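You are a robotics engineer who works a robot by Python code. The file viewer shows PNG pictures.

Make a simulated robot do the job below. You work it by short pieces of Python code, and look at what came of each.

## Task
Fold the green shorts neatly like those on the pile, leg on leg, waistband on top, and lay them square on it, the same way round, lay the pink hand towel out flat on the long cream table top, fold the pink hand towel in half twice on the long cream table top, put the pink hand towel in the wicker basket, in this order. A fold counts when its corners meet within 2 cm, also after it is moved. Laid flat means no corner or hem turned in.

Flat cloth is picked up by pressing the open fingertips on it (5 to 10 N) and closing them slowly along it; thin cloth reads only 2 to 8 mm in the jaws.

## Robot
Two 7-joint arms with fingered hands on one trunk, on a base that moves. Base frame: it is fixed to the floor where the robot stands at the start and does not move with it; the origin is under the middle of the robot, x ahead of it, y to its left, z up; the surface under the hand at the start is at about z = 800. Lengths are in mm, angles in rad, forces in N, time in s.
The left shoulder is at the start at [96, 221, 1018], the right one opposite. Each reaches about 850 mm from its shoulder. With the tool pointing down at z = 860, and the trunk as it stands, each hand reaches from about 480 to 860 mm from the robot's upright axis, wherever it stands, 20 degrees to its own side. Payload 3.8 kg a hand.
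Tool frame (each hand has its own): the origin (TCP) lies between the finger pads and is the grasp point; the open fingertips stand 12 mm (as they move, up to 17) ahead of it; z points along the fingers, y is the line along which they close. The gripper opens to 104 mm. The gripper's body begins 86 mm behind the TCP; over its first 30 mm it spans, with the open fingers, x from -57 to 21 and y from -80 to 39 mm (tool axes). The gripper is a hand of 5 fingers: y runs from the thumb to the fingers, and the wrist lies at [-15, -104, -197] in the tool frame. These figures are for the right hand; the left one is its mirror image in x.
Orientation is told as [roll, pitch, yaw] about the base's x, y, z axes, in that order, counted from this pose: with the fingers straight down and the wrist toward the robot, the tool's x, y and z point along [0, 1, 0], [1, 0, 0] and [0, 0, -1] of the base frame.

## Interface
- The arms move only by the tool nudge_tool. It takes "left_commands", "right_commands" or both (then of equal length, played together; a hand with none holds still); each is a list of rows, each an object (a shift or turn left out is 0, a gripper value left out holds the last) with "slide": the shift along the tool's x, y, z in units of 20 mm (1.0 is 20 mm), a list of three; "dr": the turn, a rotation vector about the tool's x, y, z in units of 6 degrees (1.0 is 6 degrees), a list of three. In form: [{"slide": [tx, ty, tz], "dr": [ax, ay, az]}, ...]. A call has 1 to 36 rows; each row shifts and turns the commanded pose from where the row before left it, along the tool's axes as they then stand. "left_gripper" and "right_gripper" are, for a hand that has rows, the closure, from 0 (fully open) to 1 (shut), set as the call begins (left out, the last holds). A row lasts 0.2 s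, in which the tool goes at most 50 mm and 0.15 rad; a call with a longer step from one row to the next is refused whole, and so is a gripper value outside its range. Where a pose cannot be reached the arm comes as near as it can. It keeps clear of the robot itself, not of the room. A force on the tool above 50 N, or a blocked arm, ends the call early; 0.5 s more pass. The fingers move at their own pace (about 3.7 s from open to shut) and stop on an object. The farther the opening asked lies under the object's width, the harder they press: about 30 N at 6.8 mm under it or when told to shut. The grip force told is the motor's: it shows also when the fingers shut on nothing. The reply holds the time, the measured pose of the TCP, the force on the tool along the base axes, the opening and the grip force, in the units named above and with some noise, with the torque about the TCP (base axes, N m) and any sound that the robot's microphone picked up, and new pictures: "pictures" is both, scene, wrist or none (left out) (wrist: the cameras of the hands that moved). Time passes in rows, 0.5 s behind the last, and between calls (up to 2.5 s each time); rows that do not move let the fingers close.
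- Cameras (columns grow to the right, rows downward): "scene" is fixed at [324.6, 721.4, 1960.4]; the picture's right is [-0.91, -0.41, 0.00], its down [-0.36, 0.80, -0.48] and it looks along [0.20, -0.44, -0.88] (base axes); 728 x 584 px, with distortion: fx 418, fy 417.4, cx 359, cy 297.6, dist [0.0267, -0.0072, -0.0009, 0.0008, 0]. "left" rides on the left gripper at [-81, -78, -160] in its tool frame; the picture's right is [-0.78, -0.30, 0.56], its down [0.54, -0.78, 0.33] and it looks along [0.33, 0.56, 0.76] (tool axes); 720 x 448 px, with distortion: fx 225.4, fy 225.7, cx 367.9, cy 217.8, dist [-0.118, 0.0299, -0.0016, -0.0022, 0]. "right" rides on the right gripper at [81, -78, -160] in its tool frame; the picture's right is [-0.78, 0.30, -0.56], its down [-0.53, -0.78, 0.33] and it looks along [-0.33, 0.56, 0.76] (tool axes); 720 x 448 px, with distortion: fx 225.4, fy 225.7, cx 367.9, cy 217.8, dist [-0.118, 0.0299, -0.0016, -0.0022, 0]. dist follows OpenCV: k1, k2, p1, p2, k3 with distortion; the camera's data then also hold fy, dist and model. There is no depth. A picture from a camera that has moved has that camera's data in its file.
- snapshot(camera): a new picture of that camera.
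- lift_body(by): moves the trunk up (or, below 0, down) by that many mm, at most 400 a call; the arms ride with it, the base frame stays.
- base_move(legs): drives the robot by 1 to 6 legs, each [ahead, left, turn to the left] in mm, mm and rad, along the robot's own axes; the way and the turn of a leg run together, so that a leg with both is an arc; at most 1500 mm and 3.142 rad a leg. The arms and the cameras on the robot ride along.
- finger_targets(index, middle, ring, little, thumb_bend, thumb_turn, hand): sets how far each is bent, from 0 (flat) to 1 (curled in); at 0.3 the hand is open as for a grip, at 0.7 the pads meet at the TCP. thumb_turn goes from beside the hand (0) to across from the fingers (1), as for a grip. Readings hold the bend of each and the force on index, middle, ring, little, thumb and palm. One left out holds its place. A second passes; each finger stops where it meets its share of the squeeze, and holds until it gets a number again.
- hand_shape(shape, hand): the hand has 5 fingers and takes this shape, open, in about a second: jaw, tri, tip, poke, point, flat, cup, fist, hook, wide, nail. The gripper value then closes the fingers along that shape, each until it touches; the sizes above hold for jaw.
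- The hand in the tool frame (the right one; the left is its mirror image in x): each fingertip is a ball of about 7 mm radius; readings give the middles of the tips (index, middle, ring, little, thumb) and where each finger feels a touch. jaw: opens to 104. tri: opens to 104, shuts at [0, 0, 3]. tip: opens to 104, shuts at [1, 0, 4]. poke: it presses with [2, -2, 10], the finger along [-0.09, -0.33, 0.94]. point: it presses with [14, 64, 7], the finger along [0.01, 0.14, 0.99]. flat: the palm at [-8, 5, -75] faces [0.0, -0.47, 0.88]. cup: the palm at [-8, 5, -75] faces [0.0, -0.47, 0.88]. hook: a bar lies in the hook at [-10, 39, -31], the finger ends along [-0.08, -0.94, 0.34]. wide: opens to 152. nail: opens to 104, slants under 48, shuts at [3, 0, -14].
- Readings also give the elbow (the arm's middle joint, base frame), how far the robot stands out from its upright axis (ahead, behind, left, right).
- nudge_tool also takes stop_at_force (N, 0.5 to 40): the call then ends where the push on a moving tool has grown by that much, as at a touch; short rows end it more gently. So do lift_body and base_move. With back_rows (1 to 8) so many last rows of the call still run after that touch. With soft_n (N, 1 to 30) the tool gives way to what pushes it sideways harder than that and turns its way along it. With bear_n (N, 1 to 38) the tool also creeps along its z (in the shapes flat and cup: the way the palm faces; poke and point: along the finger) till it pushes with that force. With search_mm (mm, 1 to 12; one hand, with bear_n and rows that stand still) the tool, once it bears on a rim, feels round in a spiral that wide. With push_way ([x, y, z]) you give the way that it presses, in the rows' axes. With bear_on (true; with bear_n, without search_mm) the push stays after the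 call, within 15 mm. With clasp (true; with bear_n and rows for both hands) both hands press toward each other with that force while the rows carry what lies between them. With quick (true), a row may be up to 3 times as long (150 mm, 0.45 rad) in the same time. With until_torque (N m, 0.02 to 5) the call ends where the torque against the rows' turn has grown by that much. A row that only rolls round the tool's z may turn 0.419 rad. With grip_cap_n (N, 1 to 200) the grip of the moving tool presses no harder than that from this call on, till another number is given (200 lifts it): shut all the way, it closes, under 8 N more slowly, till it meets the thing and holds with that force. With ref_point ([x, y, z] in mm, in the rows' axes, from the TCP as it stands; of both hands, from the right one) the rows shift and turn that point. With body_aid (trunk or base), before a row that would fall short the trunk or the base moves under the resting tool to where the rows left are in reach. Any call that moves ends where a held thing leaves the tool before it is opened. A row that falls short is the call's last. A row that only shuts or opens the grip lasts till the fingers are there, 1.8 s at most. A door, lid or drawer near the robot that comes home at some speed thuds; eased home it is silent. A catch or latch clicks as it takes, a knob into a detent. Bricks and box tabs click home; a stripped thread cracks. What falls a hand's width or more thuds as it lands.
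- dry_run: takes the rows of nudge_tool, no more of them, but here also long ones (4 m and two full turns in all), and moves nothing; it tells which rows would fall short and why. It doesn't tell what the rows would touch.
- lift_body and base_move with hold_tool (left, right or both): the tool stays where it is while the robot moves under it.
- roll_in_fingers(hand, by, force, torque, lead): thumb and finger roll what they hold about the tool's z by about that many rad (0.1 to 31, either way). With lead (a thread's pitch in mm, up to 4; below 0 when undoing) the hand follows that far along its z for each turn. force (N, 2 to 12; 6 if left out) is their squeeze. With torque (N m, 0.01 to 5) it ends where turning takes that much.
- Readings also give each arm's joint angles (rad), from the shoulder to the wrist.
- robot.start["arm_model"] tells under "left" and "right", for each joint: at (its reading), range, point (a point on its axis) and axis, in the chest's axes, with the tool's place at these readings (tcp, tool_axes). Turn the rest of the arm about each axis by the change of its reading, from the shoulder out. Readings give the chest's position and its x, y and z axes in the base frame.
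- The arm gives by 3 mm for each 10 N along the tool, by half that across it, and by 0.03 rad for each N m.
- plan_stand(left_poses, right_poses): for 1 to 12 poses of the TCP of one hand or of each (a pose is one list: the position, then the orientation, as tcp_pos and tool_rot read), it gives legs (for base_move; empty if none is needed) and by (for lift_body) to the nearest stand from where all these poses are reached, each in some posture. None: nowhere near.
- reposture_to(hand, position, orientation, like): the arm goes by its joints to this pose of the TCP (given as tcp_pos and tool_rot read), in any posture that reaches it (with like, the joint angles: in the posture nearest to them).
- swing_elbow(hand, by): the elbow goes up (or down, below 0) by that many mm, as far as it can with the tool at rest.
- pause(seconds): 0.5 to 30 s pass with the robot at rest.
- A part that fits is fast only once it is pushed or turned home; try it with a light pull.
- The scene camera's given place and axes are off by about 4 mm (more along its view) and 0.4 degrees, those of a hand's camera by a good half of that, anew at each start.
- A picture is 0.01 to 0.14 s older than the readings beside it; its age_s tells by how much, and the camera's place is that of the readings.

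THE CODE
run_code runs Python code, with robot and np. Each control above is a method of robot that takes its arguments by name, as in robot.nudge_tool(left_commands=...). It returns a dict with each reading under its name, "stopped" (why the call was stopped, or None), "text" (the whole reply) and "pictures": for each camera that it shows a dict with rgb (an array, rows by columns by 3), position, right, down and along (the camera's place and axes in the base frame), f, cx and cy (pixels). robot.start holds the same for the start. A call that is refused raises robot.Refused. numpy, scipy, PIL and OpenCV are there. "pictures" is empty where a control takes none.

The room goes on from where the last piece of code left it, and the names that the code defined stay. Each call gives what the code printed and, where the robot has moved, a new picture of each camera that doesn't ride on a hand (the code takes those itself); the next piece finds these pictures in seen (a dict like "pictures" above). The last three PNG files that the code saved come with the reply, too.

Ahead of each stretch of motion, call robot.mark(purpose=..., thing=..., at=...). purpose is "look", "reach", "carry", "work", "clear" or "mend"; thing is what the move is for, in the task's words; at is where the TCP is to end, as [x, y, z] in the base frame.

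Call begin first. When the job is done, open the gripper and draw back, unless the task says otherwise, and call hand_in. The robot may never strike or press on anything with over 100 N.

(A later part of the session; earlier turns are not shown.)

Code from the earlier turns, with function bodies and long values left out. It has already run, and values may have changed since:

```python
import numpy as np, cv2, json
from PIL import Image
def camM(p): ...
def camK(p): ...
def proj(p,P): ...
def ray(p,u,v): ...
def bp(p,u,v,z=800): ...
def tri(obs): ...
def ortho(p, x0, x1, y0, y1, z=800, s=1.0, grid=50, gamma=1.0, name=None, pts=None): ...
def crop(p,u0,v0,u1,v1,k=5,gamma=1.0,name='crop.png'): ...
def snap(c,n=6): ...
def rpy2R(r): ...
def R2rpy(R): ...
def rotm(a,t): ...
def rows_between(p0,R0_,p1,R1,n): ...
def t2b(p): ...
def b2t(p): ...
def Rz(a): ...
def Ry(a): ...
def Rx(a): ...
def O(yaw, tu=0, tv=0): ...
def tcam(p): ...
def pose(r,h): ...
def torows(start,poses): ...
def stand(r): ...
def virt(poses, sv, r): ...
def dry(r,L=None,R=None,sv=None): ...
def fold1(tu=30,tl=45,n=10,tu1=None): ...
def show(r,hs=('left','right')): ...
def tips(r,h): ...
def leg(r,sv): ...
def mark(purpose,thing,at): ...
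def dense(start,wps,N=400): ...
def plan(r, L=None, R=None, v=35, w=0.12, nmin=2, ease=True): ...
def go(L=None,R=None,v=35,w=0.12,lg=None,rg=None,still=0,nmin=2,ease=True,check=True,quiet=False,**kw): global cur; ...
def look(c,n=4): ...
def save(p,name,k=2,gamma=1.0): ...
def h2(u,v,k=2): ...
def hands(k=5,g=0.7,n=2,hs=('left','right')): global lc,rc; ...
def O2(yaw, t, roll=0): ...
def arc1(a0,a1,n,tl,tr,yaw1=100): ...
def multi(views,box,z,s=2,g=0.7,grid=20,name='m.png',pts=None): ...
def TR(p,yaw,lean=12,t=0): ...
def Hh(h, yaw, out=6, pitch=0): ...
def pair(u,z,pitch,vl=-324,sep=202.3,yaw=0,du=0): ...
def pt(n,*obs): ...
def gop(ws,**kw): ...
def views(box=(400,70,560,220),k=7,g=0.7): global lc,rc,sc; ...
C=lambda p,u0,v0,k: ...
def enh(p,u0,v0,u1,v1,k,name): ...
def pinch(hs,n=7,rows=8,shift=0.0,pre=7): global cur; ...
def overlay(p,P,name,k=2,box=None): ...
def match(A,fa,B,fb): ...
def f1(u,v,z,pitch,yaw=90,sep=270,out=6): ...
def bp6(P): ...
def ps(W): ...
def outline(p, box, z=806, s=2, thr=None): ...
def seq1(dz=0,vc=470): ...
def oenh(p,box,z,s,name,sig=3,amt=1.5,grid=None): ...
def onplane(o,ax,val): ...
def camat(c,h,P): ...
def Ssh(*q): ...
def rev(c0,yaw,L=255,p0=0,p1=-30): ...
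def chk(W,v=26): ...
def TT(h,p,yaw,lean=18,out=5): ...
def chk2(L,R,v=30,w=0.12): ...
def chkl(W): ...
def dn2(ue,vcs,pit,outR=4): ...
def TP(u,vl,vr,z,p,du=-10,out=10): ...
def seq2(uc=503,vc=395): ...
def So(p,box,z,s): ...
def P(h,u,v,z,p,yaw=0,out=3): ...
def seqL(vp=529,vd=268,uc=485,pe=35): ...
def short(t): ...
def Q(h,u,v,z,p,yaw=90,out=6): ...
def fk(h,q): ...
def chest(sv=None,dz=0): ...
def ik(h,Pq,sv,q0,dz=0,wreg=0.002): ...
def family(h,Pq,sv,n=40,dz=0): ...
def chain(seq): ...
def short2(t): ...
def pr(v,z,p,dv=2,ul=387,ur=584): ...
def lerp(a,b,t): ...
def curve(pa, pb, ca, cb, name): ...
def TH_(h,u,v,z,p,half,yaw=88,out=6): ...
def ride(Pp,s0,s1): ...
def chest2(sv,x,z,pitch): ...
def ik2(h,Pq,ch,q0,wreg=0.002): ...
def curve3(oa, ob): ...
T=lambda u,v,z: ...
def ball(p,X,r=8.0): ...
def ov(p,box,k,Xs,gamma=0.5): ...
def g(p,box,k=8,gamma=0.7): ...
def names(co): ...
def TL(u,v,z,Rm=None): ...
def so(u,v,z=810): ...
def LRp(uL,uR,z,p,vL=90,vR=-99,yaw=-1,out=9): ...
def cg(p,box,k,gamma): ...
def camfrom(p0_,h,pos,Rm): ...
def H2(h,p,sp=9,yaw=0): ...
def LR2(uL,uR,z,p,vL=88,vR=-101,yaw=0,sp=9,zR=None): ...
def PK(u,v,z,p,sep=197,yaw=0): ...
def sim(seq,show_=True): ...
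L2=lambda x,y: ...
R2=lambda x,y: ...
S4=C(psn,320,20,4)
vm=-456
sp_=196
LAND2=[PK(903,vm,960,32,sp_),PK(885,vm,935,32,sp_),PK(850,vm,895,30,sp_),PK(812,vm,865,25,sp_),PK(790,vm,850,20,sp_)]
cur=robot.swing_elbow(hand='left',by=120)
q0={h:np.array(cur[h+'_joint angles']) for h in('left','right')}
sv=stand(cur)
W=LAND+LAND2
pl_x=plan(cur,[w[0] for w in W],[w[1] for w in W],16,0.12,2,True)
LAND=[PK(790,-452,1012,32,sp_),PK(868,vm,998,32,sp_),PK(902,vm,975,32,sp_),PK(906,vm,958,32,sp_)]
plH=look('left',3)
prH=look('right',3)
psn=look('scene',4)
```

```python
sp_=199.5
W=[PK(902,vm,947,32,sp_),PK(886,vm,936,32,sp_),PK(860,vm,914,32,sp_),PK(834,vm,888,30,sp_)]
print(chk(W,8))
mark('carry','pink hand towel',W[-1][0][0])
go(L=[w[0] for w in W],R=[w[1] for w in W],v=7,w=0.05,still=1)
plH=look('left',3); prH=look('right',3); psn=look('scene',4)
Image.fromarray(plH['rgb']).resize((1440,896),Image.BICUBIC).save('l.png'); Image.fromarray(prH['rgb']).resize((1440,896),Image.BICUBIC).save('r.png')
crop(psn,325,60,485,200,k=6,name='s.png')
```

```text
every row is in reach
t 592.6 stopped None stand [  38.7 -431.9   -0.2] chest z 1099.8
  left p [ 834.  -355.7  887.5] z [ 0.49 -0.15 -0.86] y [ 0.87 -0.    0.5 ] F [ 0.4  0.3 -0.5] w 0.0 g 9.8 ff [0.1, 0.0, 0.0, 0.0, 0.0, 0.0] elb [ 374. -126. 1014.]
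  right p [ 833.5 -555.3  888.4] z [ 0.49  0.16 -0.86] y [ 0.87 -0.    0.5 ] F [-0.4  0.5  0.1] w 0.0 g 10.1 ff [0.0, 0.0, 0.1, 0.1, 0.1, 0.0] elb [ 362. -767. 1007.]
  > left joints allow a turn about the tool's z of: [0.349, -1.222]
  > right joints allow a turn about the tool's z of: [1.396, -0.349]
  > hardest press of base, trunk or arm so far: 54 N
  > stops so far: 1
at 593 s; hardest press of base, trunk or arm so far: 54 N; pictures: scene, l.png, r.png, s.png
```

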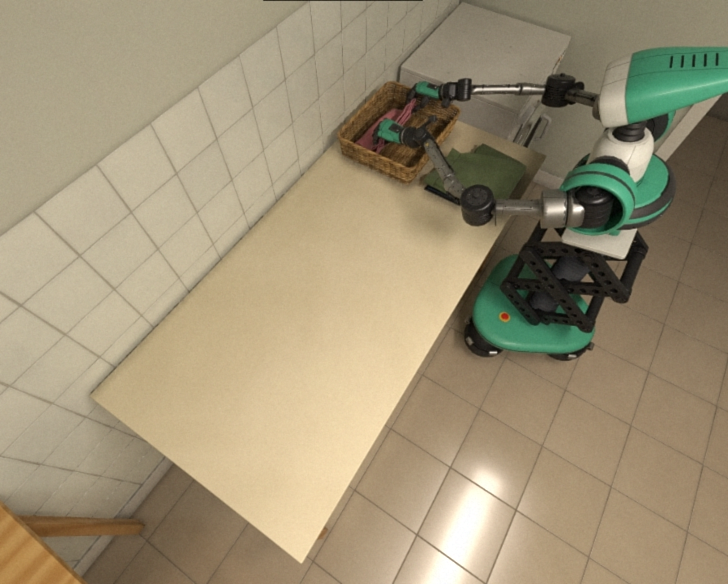

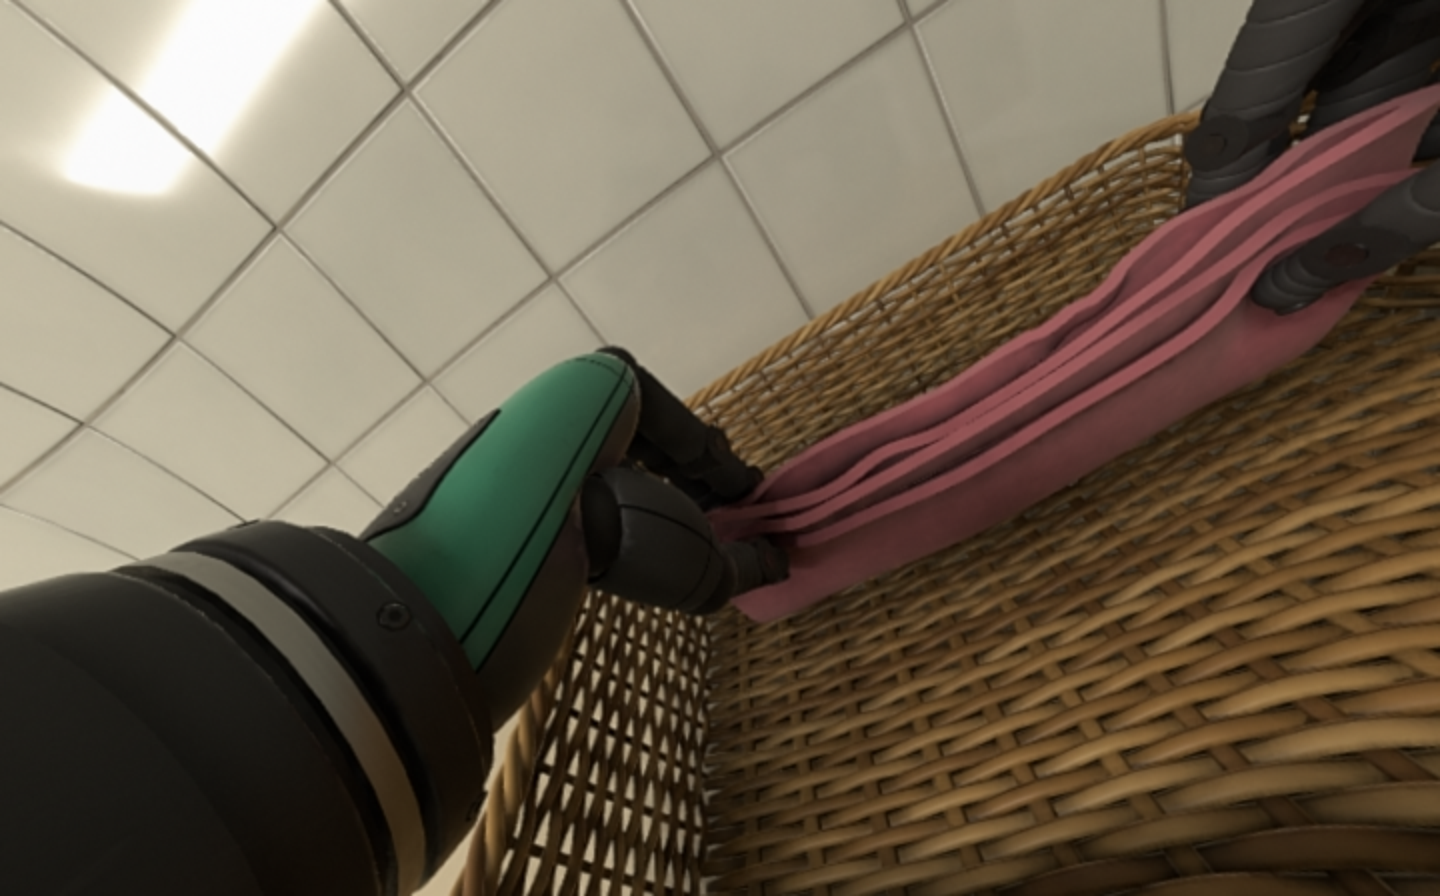

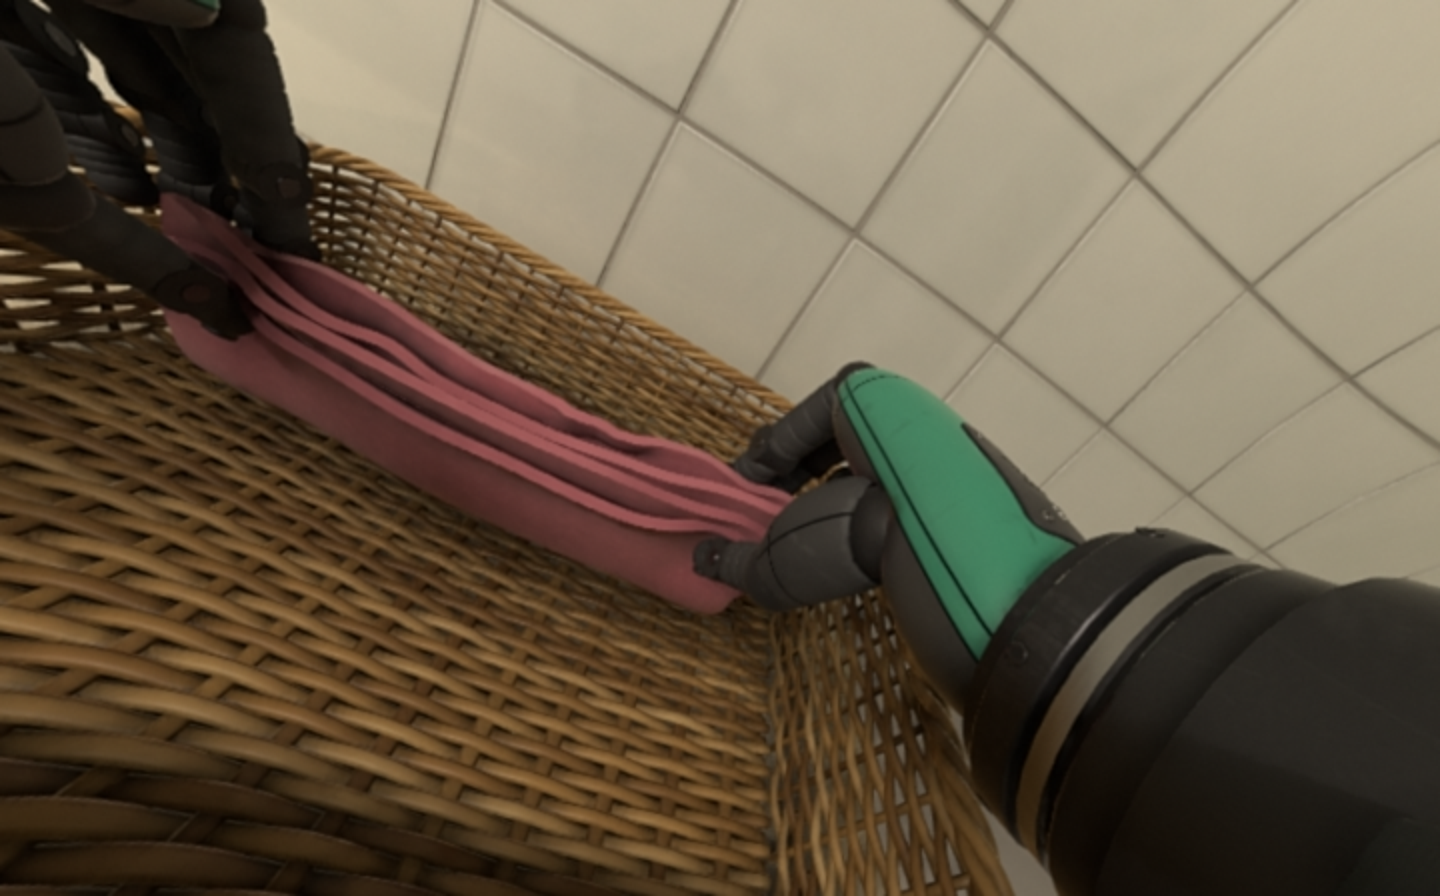

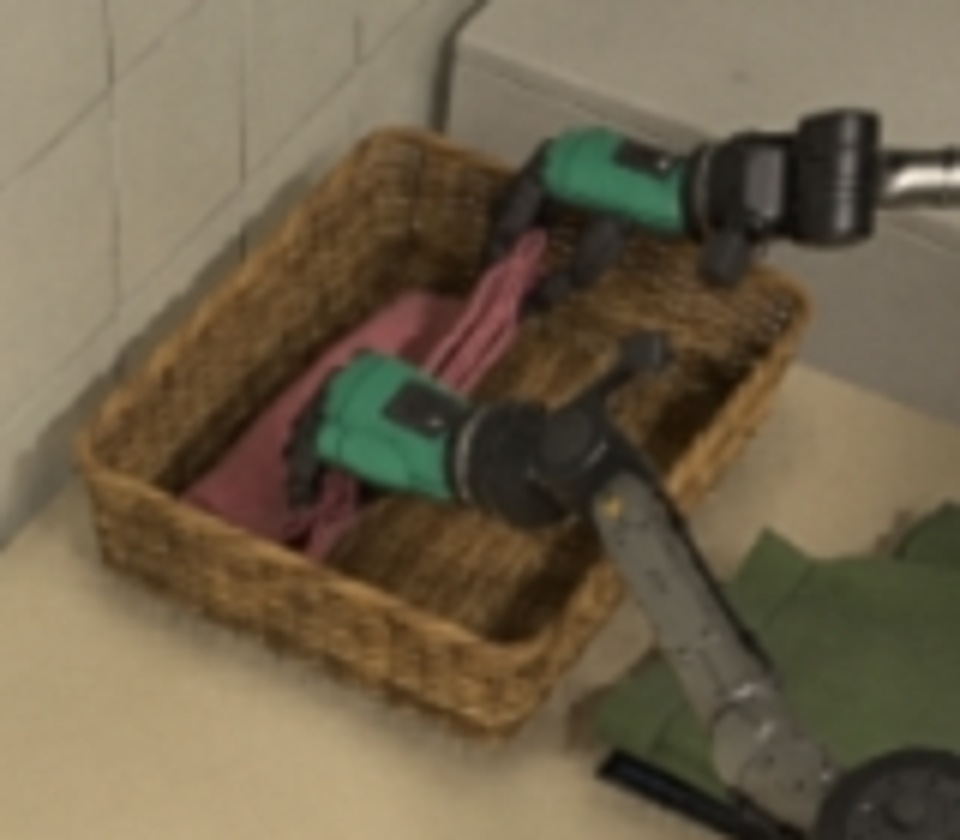

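```python
L2=lambda x,y:(plH,x/2-.25,y/2-.25); R2=lambda x,y:(prH,x/2-.25,y/2-.25); S6=C(psn,325,60,6)
for z in (800,810,820):
    print(z,'left junction',onplane(L2(710,700),2,z),onplane(L2(707,850),2,z),onplane(R2(30,349),2,z),'| right',onplane(R2(772,680),2,z),onplane(R2(772,850),2,z),onplane(L2(1420,308),2,z))
print([onplane(S6(*q_),2,828) for q_ in ((185,497),(250,425),(330,350),(410,293))])
W=[PK(816,vm,868,27,sp_),PK(800,vm,852,24,sp_),PK(792,vm,845,23,sp_)]
print(chk(W,6))
```

```text
800 left junction [ 820.  -280.1  800. ] [ 751.7 -279.2  800. ] [ 835.7 -269.3  800. ] | right [ 834.2 -636.4  800. ] [ 751.9 -635.1  800. ] [ 855.2 -658.9  800. ]
810 left junction [ 812.8 -286.7  810. ] [ 748.1 -285.8  810. ] [ 827.8 -281.1  810. ] | right [ 826.3 -629.6  810. ] [ 748.2 -628.4  810. ] [ 846.3 -646.   810. ]
820 left junction [ 805.7 -293.4  820. ] [ 744.4 -292.5  820. ] [ 819.9 -292.9  820. ] | right [ 818.5 -622.8  820. ] [ 744.6 -621.7  820. ] [ 837.3 -633.2  820. ]
[array([ 931.1, -339.6,  828. ]), array([ 931.3, -419.4,  828. ]), array([ 924.6, -510.1,  828. ]), array([ 908.3, -588.5,  828. ])]
every row is in reach
at 593 s; hardest press of base, trunk or arm so far: 54 N; pictures: scene
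```

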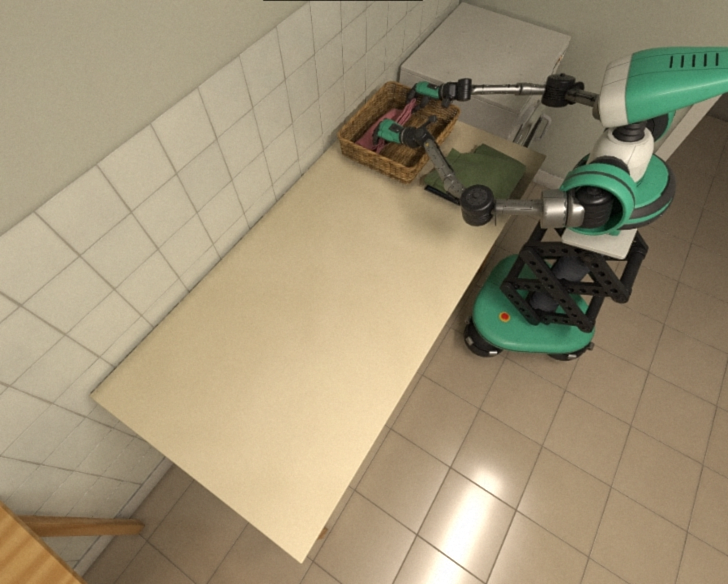

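```python
W=[PK(817,vm,868,28,sp_),PK(804,vm,853,26,sp_),PK(798,vm,846,26,sp_)]
mark('carry','pink hand towel',W[-1][0][0])
go(L=[w[0] for w in W],R=[w[1] for w in W],v=5,w=0.04,still=1,stop_at_force=6)
for h in('left','right'): print(tips(cur,h).round(1))
plH=look('left',3); prH=look('right',3); psn=look('scene',4)
Image.fromarray(plH['rgb']).resize((1440,896),Image.BICUBIC).save('l.png'); Image.fromarray(prH['rgb']).resize((1440,896),Image.BICUBIC).save('r.png')
crop(psn,325,60,485,200,k=6,name='s.png')
```

```text
t 596.0 stopped None stand [  38.7 -431.9   -0.2] chest z 1100.3
  left p [ 797.3 -355.9  846.6] z [ 0.44 -0.16 -0.88] y [ 0.9  -0.    0.44] F [ 0.6 -0.2  0. ] w 0.0 g 9.8 ff [0.0, 0.0, 0.0, 0.1, 0.0, 0.1] elb [ 361. -105.  998.]
  right p [ 797.7 -556.3  846.1] z [ 0.44  0.16 -0.89] y [0.9  0.   0.44] F [0.1 1.3 1.2] w 0.0 g 9.9 ff [0.0, 0.0, 0.0, 0.0, 0.1, 0.0] elb [ 346. -785.  987.]
  > left joints allow a turn about the tool's z of: [0.524, -1.396]
  > right joints allow a turn about the tool's z of: [1.571, -0.349]
  > hardest press of base, trunk or arm so far: 54 N
  > stops so far: 1
[[ 800.2 -364.8  844.8]
 [ 802.1 -345.5  841.4]
 [ 799.6 -328.8  841.6]
 [ 796.5 -311.3  852.4]
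 [ 781.4 -357.1  833.3]]
[[ 805.  -549.1  845.1]
 [ 803.9 -566.3  841.5]
 [ 799.7 -583.7  841.4]
 [ 797.5 -600.   851.4]
 [ 785.2 -555.2  833.7]]
at 596 s; hardest press of base, trunk or arm so far: 54 N; pictures: scene, l.png, r.png, s.png
```

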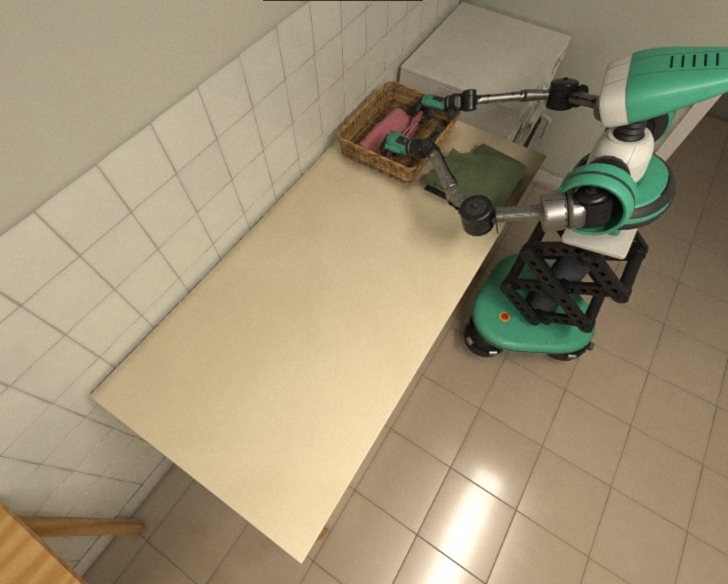

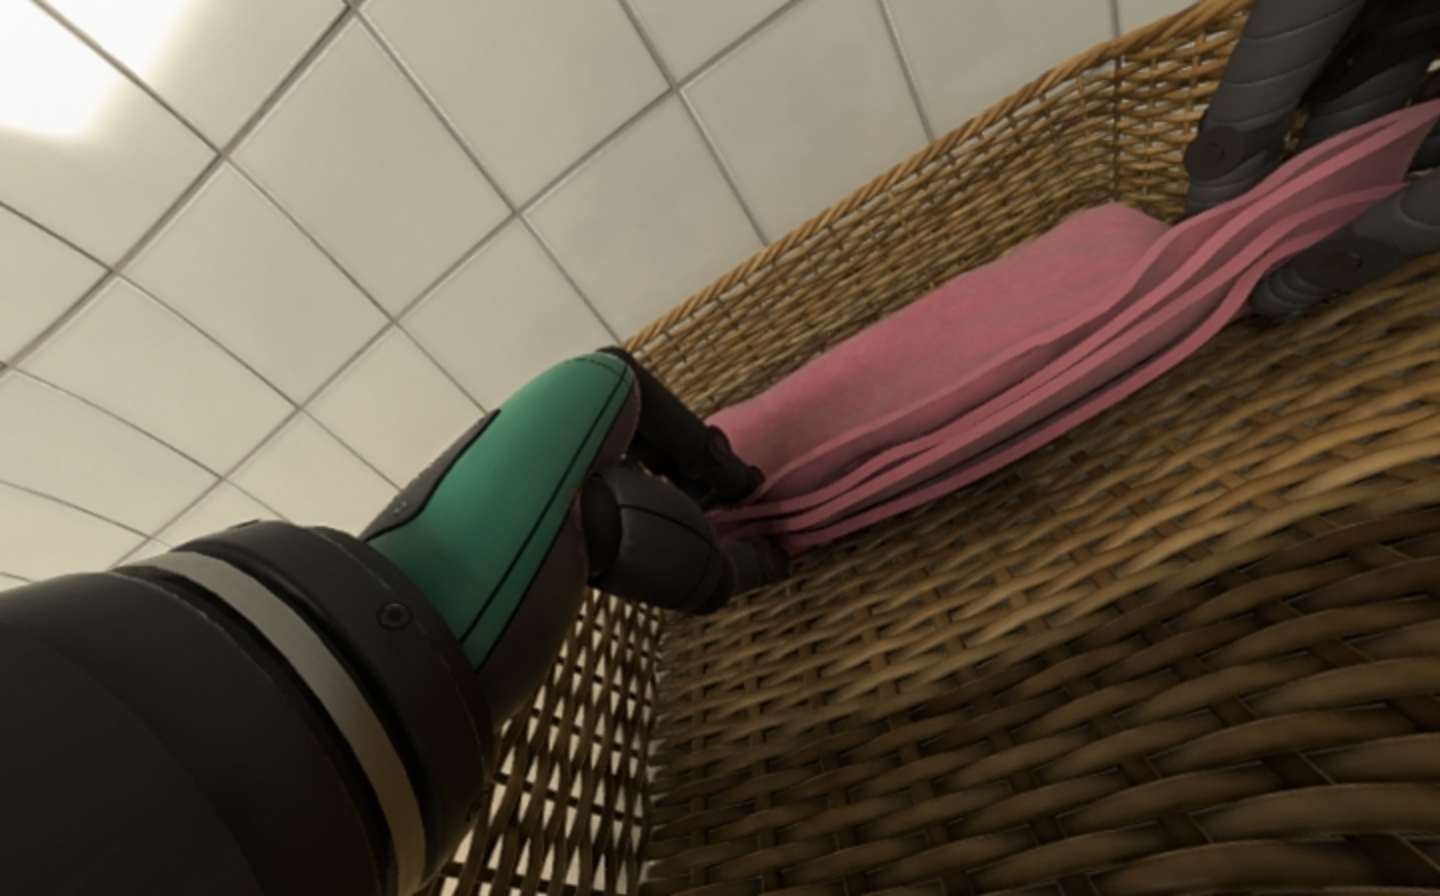

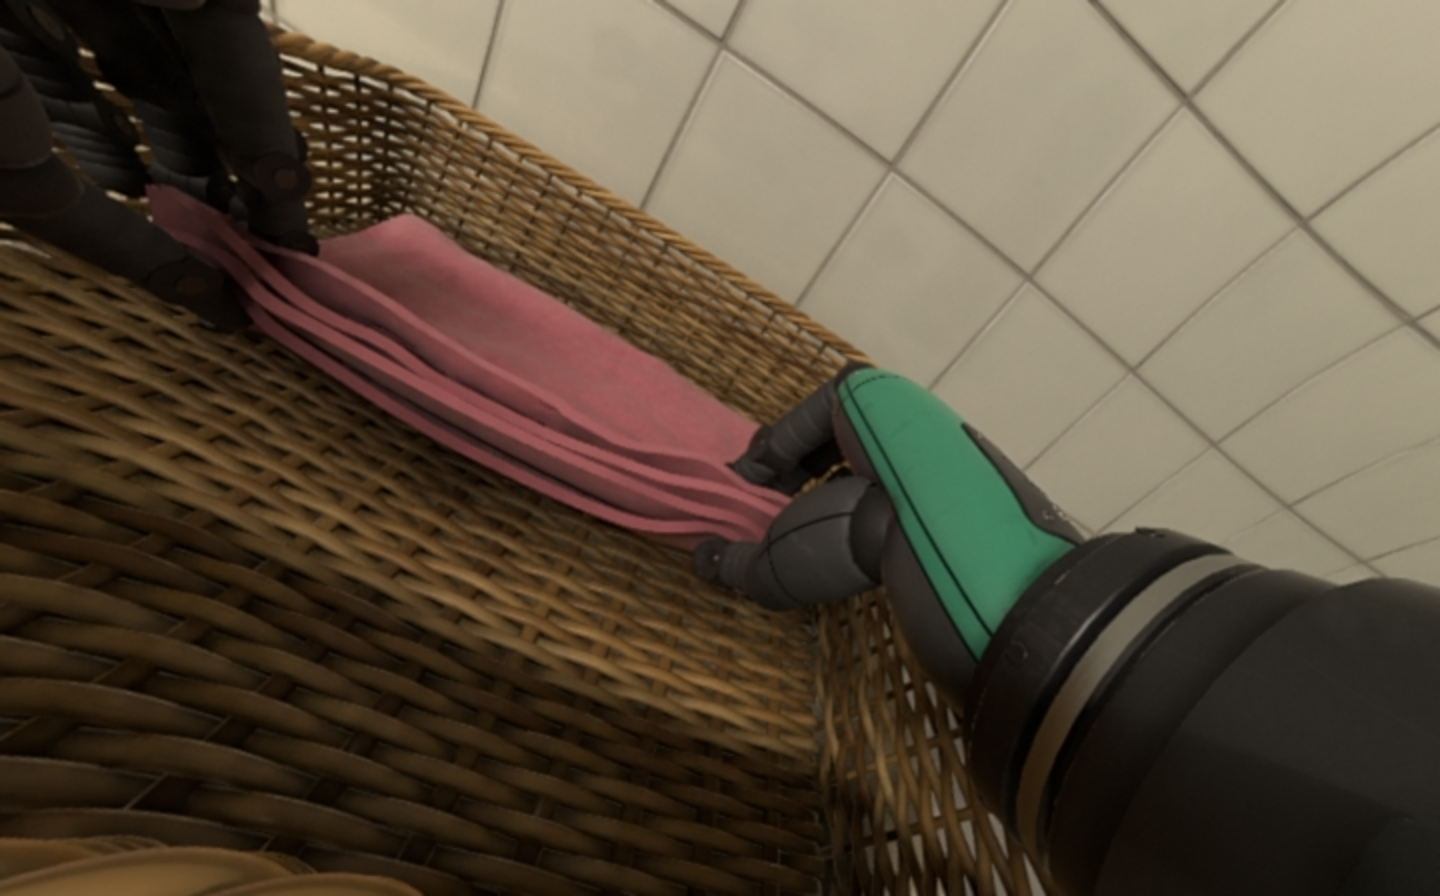

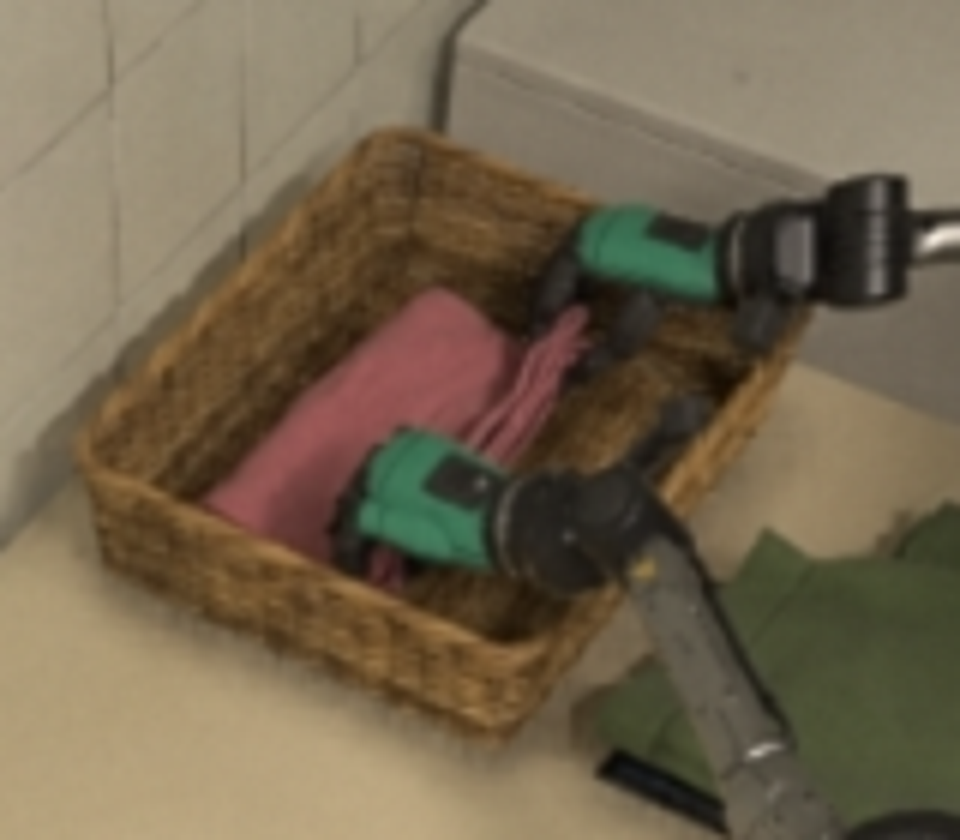

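```python
W=[PK(790,vm,846,21,sp_),PK(778,vm,849,15,sp_),PK(768,vm,860,12,sp_),PK(762,vm,880,11,sp_)]
print(chk(W,5))
mark('clear','pink hand towel',W[-1][0][0])
cur=robot.nudge_tool(left_commands=[{}]*4,right_commands=[{}]*4,left_gripper=0.6,right_gripper=0.6)
show(cur)
go(L=[w[0] for w in W],R=[w[1] for w in W],v=5,w=0.04,still=2,stop_at_force=6)
for h in('left','right'): print(tips(cur,h)[[0,4]].round(1))
plH=look('left',6); prH=look('right',6); psn=look('scene',4)
Image.fromarray(plH['rgb']).resize((1440,896),Image.BICUBIC).save('l.png'); Image.fromarray(prH['rgb']).resize((1440,896),Image.BICUBIC).save('r.png')
crop(psn,325,60,485,200,k=6,name='s.png')
```

```text
every row is in reach
t 597.6 stopped None stand [  38.7 -431.9   -0.2] chest z 1100.3
  left p [ 797.3 -355.7  846.4] z [ 0.44 -0.16 -0.89] y [ 0.9  -0.    0.44] F [ 0.1  0.7 -0.2] w 41.3 g 0.1 ff [0.0, 0.0, 0.0, 0.0, 0.0, 0.1] elb [ 361. -105.  998.]
  right p [ 797.8 -556.6  845.8] z [ 0.43  0.16 -0.89] y [0.9  0.   0.44] F [-0.   0.1  0.3] w 42.5 g 0.0 ff [0.1, 0.0, 0.0, 0.0, 0.0, 0.0] elb [ 346. -785.  988.]
  > left_mean force: [0.29, 0.32, -0.22]
  > right_mean force: [-0.05, 0.51, 0.5]
  > left joints allow a turn about the tool's z of: [0.524, -1.396]
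  > right joints allow a turn about the tool's z of: [1.571, -0.349]
  > hardest press of base, trunk or arm so far: 54 N
  > stops so far: 1
t 601.2 stopped None stand [  38.7 -431.9   -0.2] chest z 1099.9
  left p [ 762.3 -357.1  880.3] z [ 0.19 -0.16 -0.97] y [ 0.98 -0.    0.19] F [ 0.4  0.5 -0.5] w 41.3 g 0.0 ff [0.0, 0.1, 0.0, 0.0, 0.1, 0.0] elb [ 369.  -99. 1035.]
  right p [ 763.2 -555.6  879.6] z [ 0.19  0.15 -0.97] y [0.98 0.   0.19] F [-0.4  0.1  0.1] w 42.5 g 0.0 ff [0.0, 0.0, 0.0, 0.0, 0.0, 0.0] elb [ 355. -791. 1024.]
  > left_mean force: [0.47, 0.56, -0.43]
  > right_mean force: [-0.24, 0.19, 0.05]
  > left joints allow a turn about the tool's z of: [1.396, -1.222]
  > right joints allow a turn about the tool's z of: [1.396, -1.396]
  > hardest press of base, trunk or arm so far: 54 N
  > stops so far: 1
[[ 790.6 -364.   883.1]
 [ 734.8 -357.8  871.6]]
[[ 791.3 -548.7  882.3]
 [ 735.  -555.1  871.8]]
at 601 s; hardest press of base, trunk or arm so far: 54 N; pictures: scene, l.png, r.png, s.png
```

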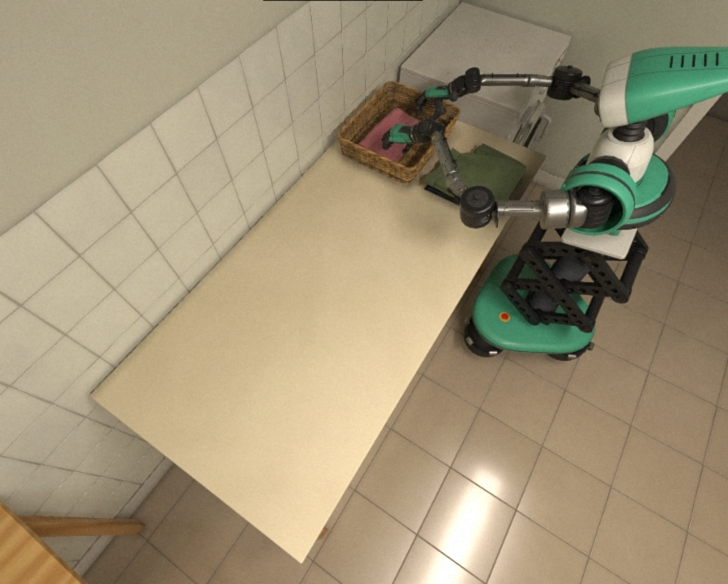

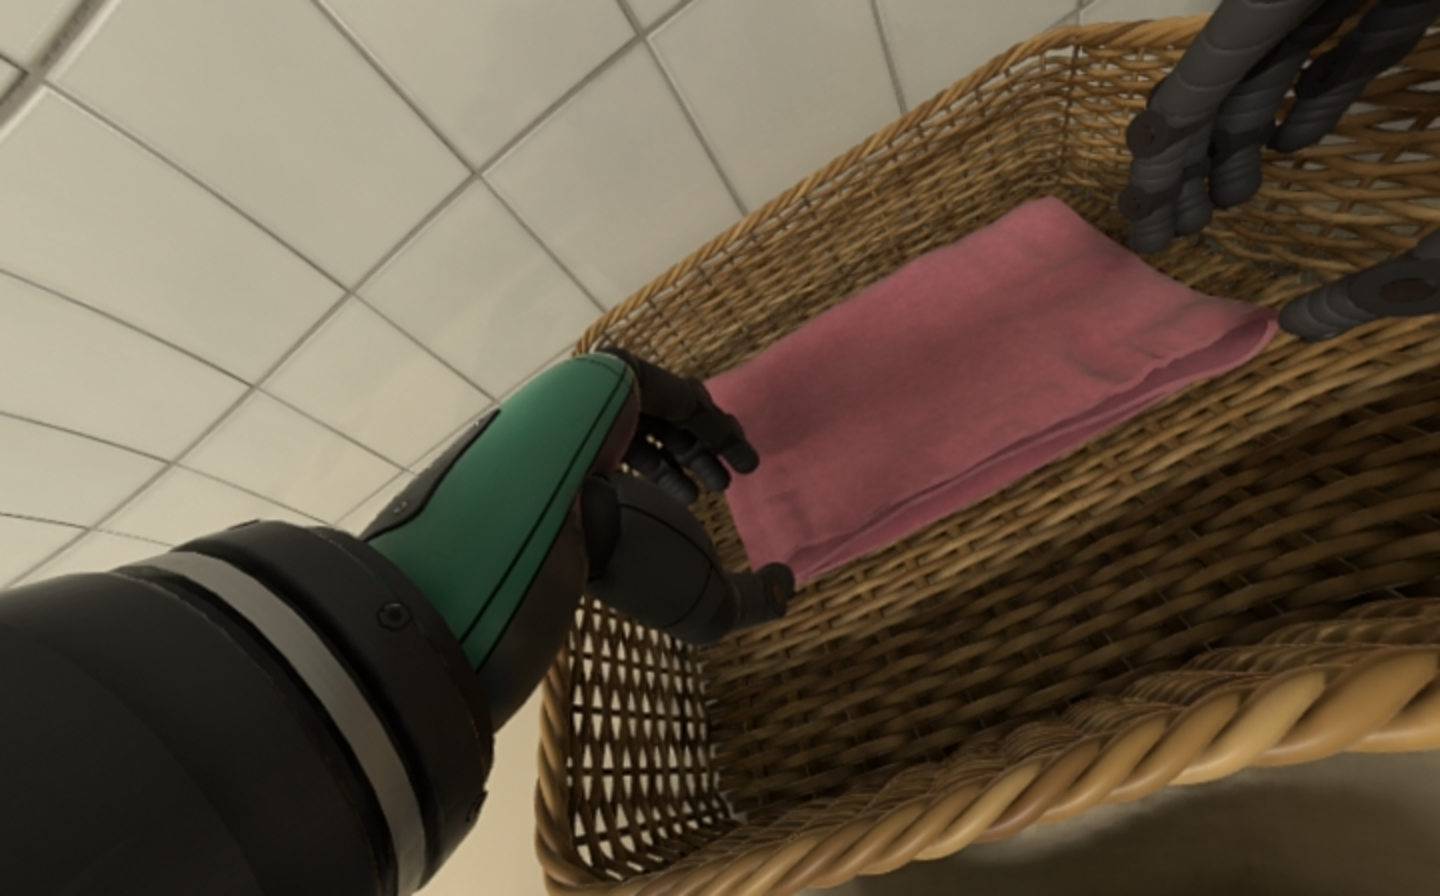

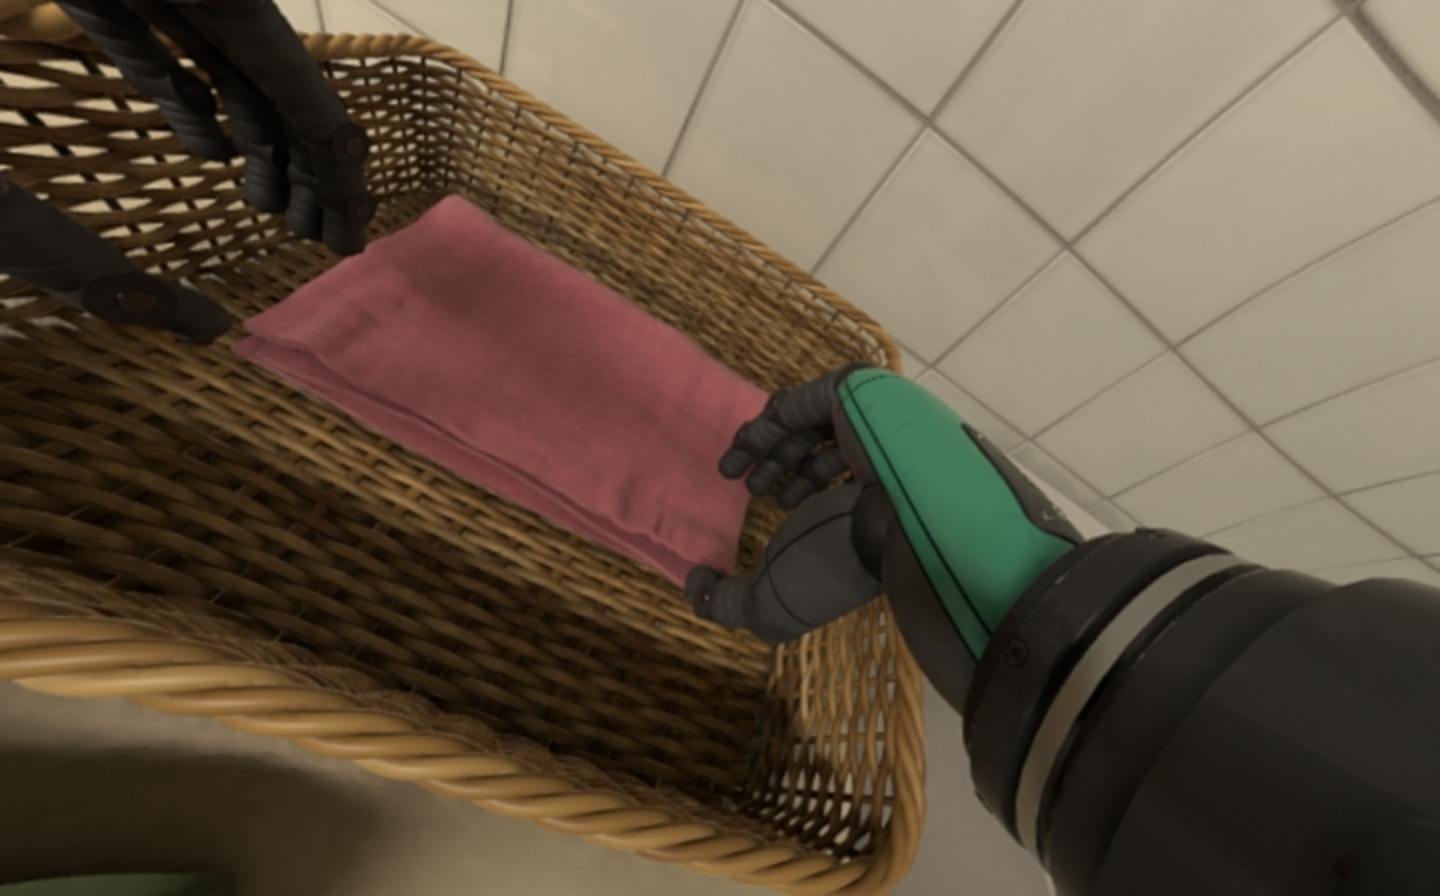

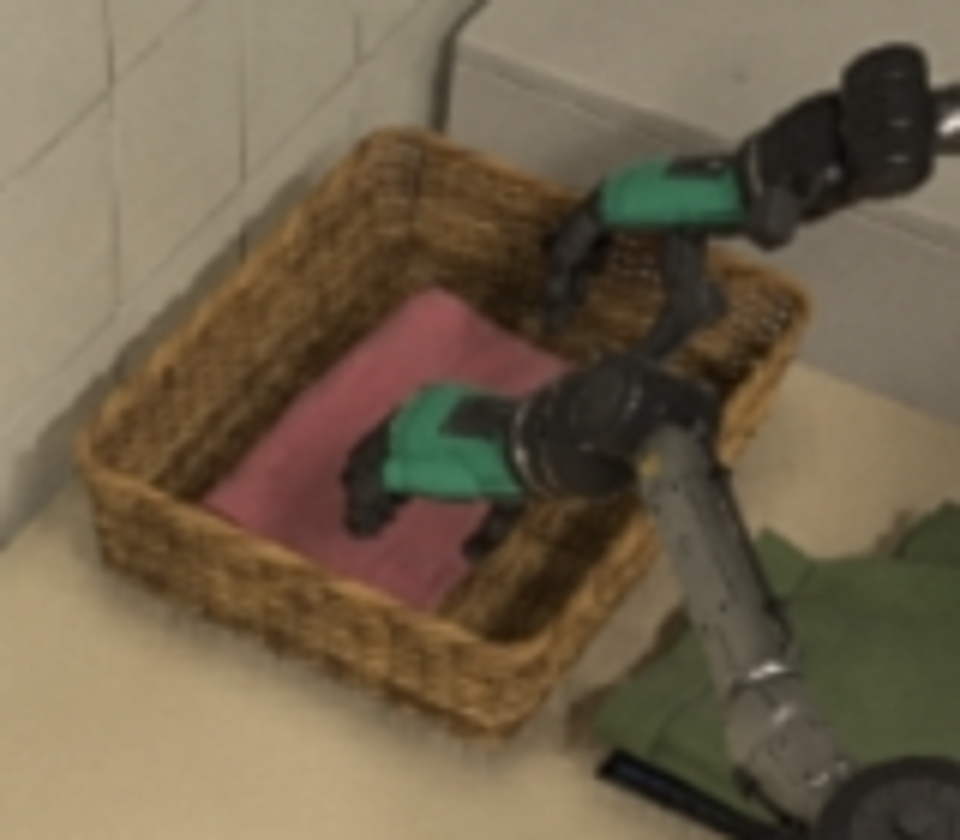

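```python
prH=look('right',14); plH=look('left',14)
Image.fromarray(cg(prH,(105,140,205,220),12,0.6)).save('a.png')
Image.fromarray(cg(plH,(355,225,495,305),10,0.6)).save('b.png')
Image.fromarray(cg(plH,(530,130,660,230),10,0.6)).save('c.png')
print(plH['position'],prH['position'])
```

```text
[ 651.94405792 -409.2633203  1030.7       ] [ 652.59096121 -500.43585738 1031.1       ]
at 601 s; hardest press of base, trunk or arm so far: 54 N; pictures: a.png, b.png, c.png
```

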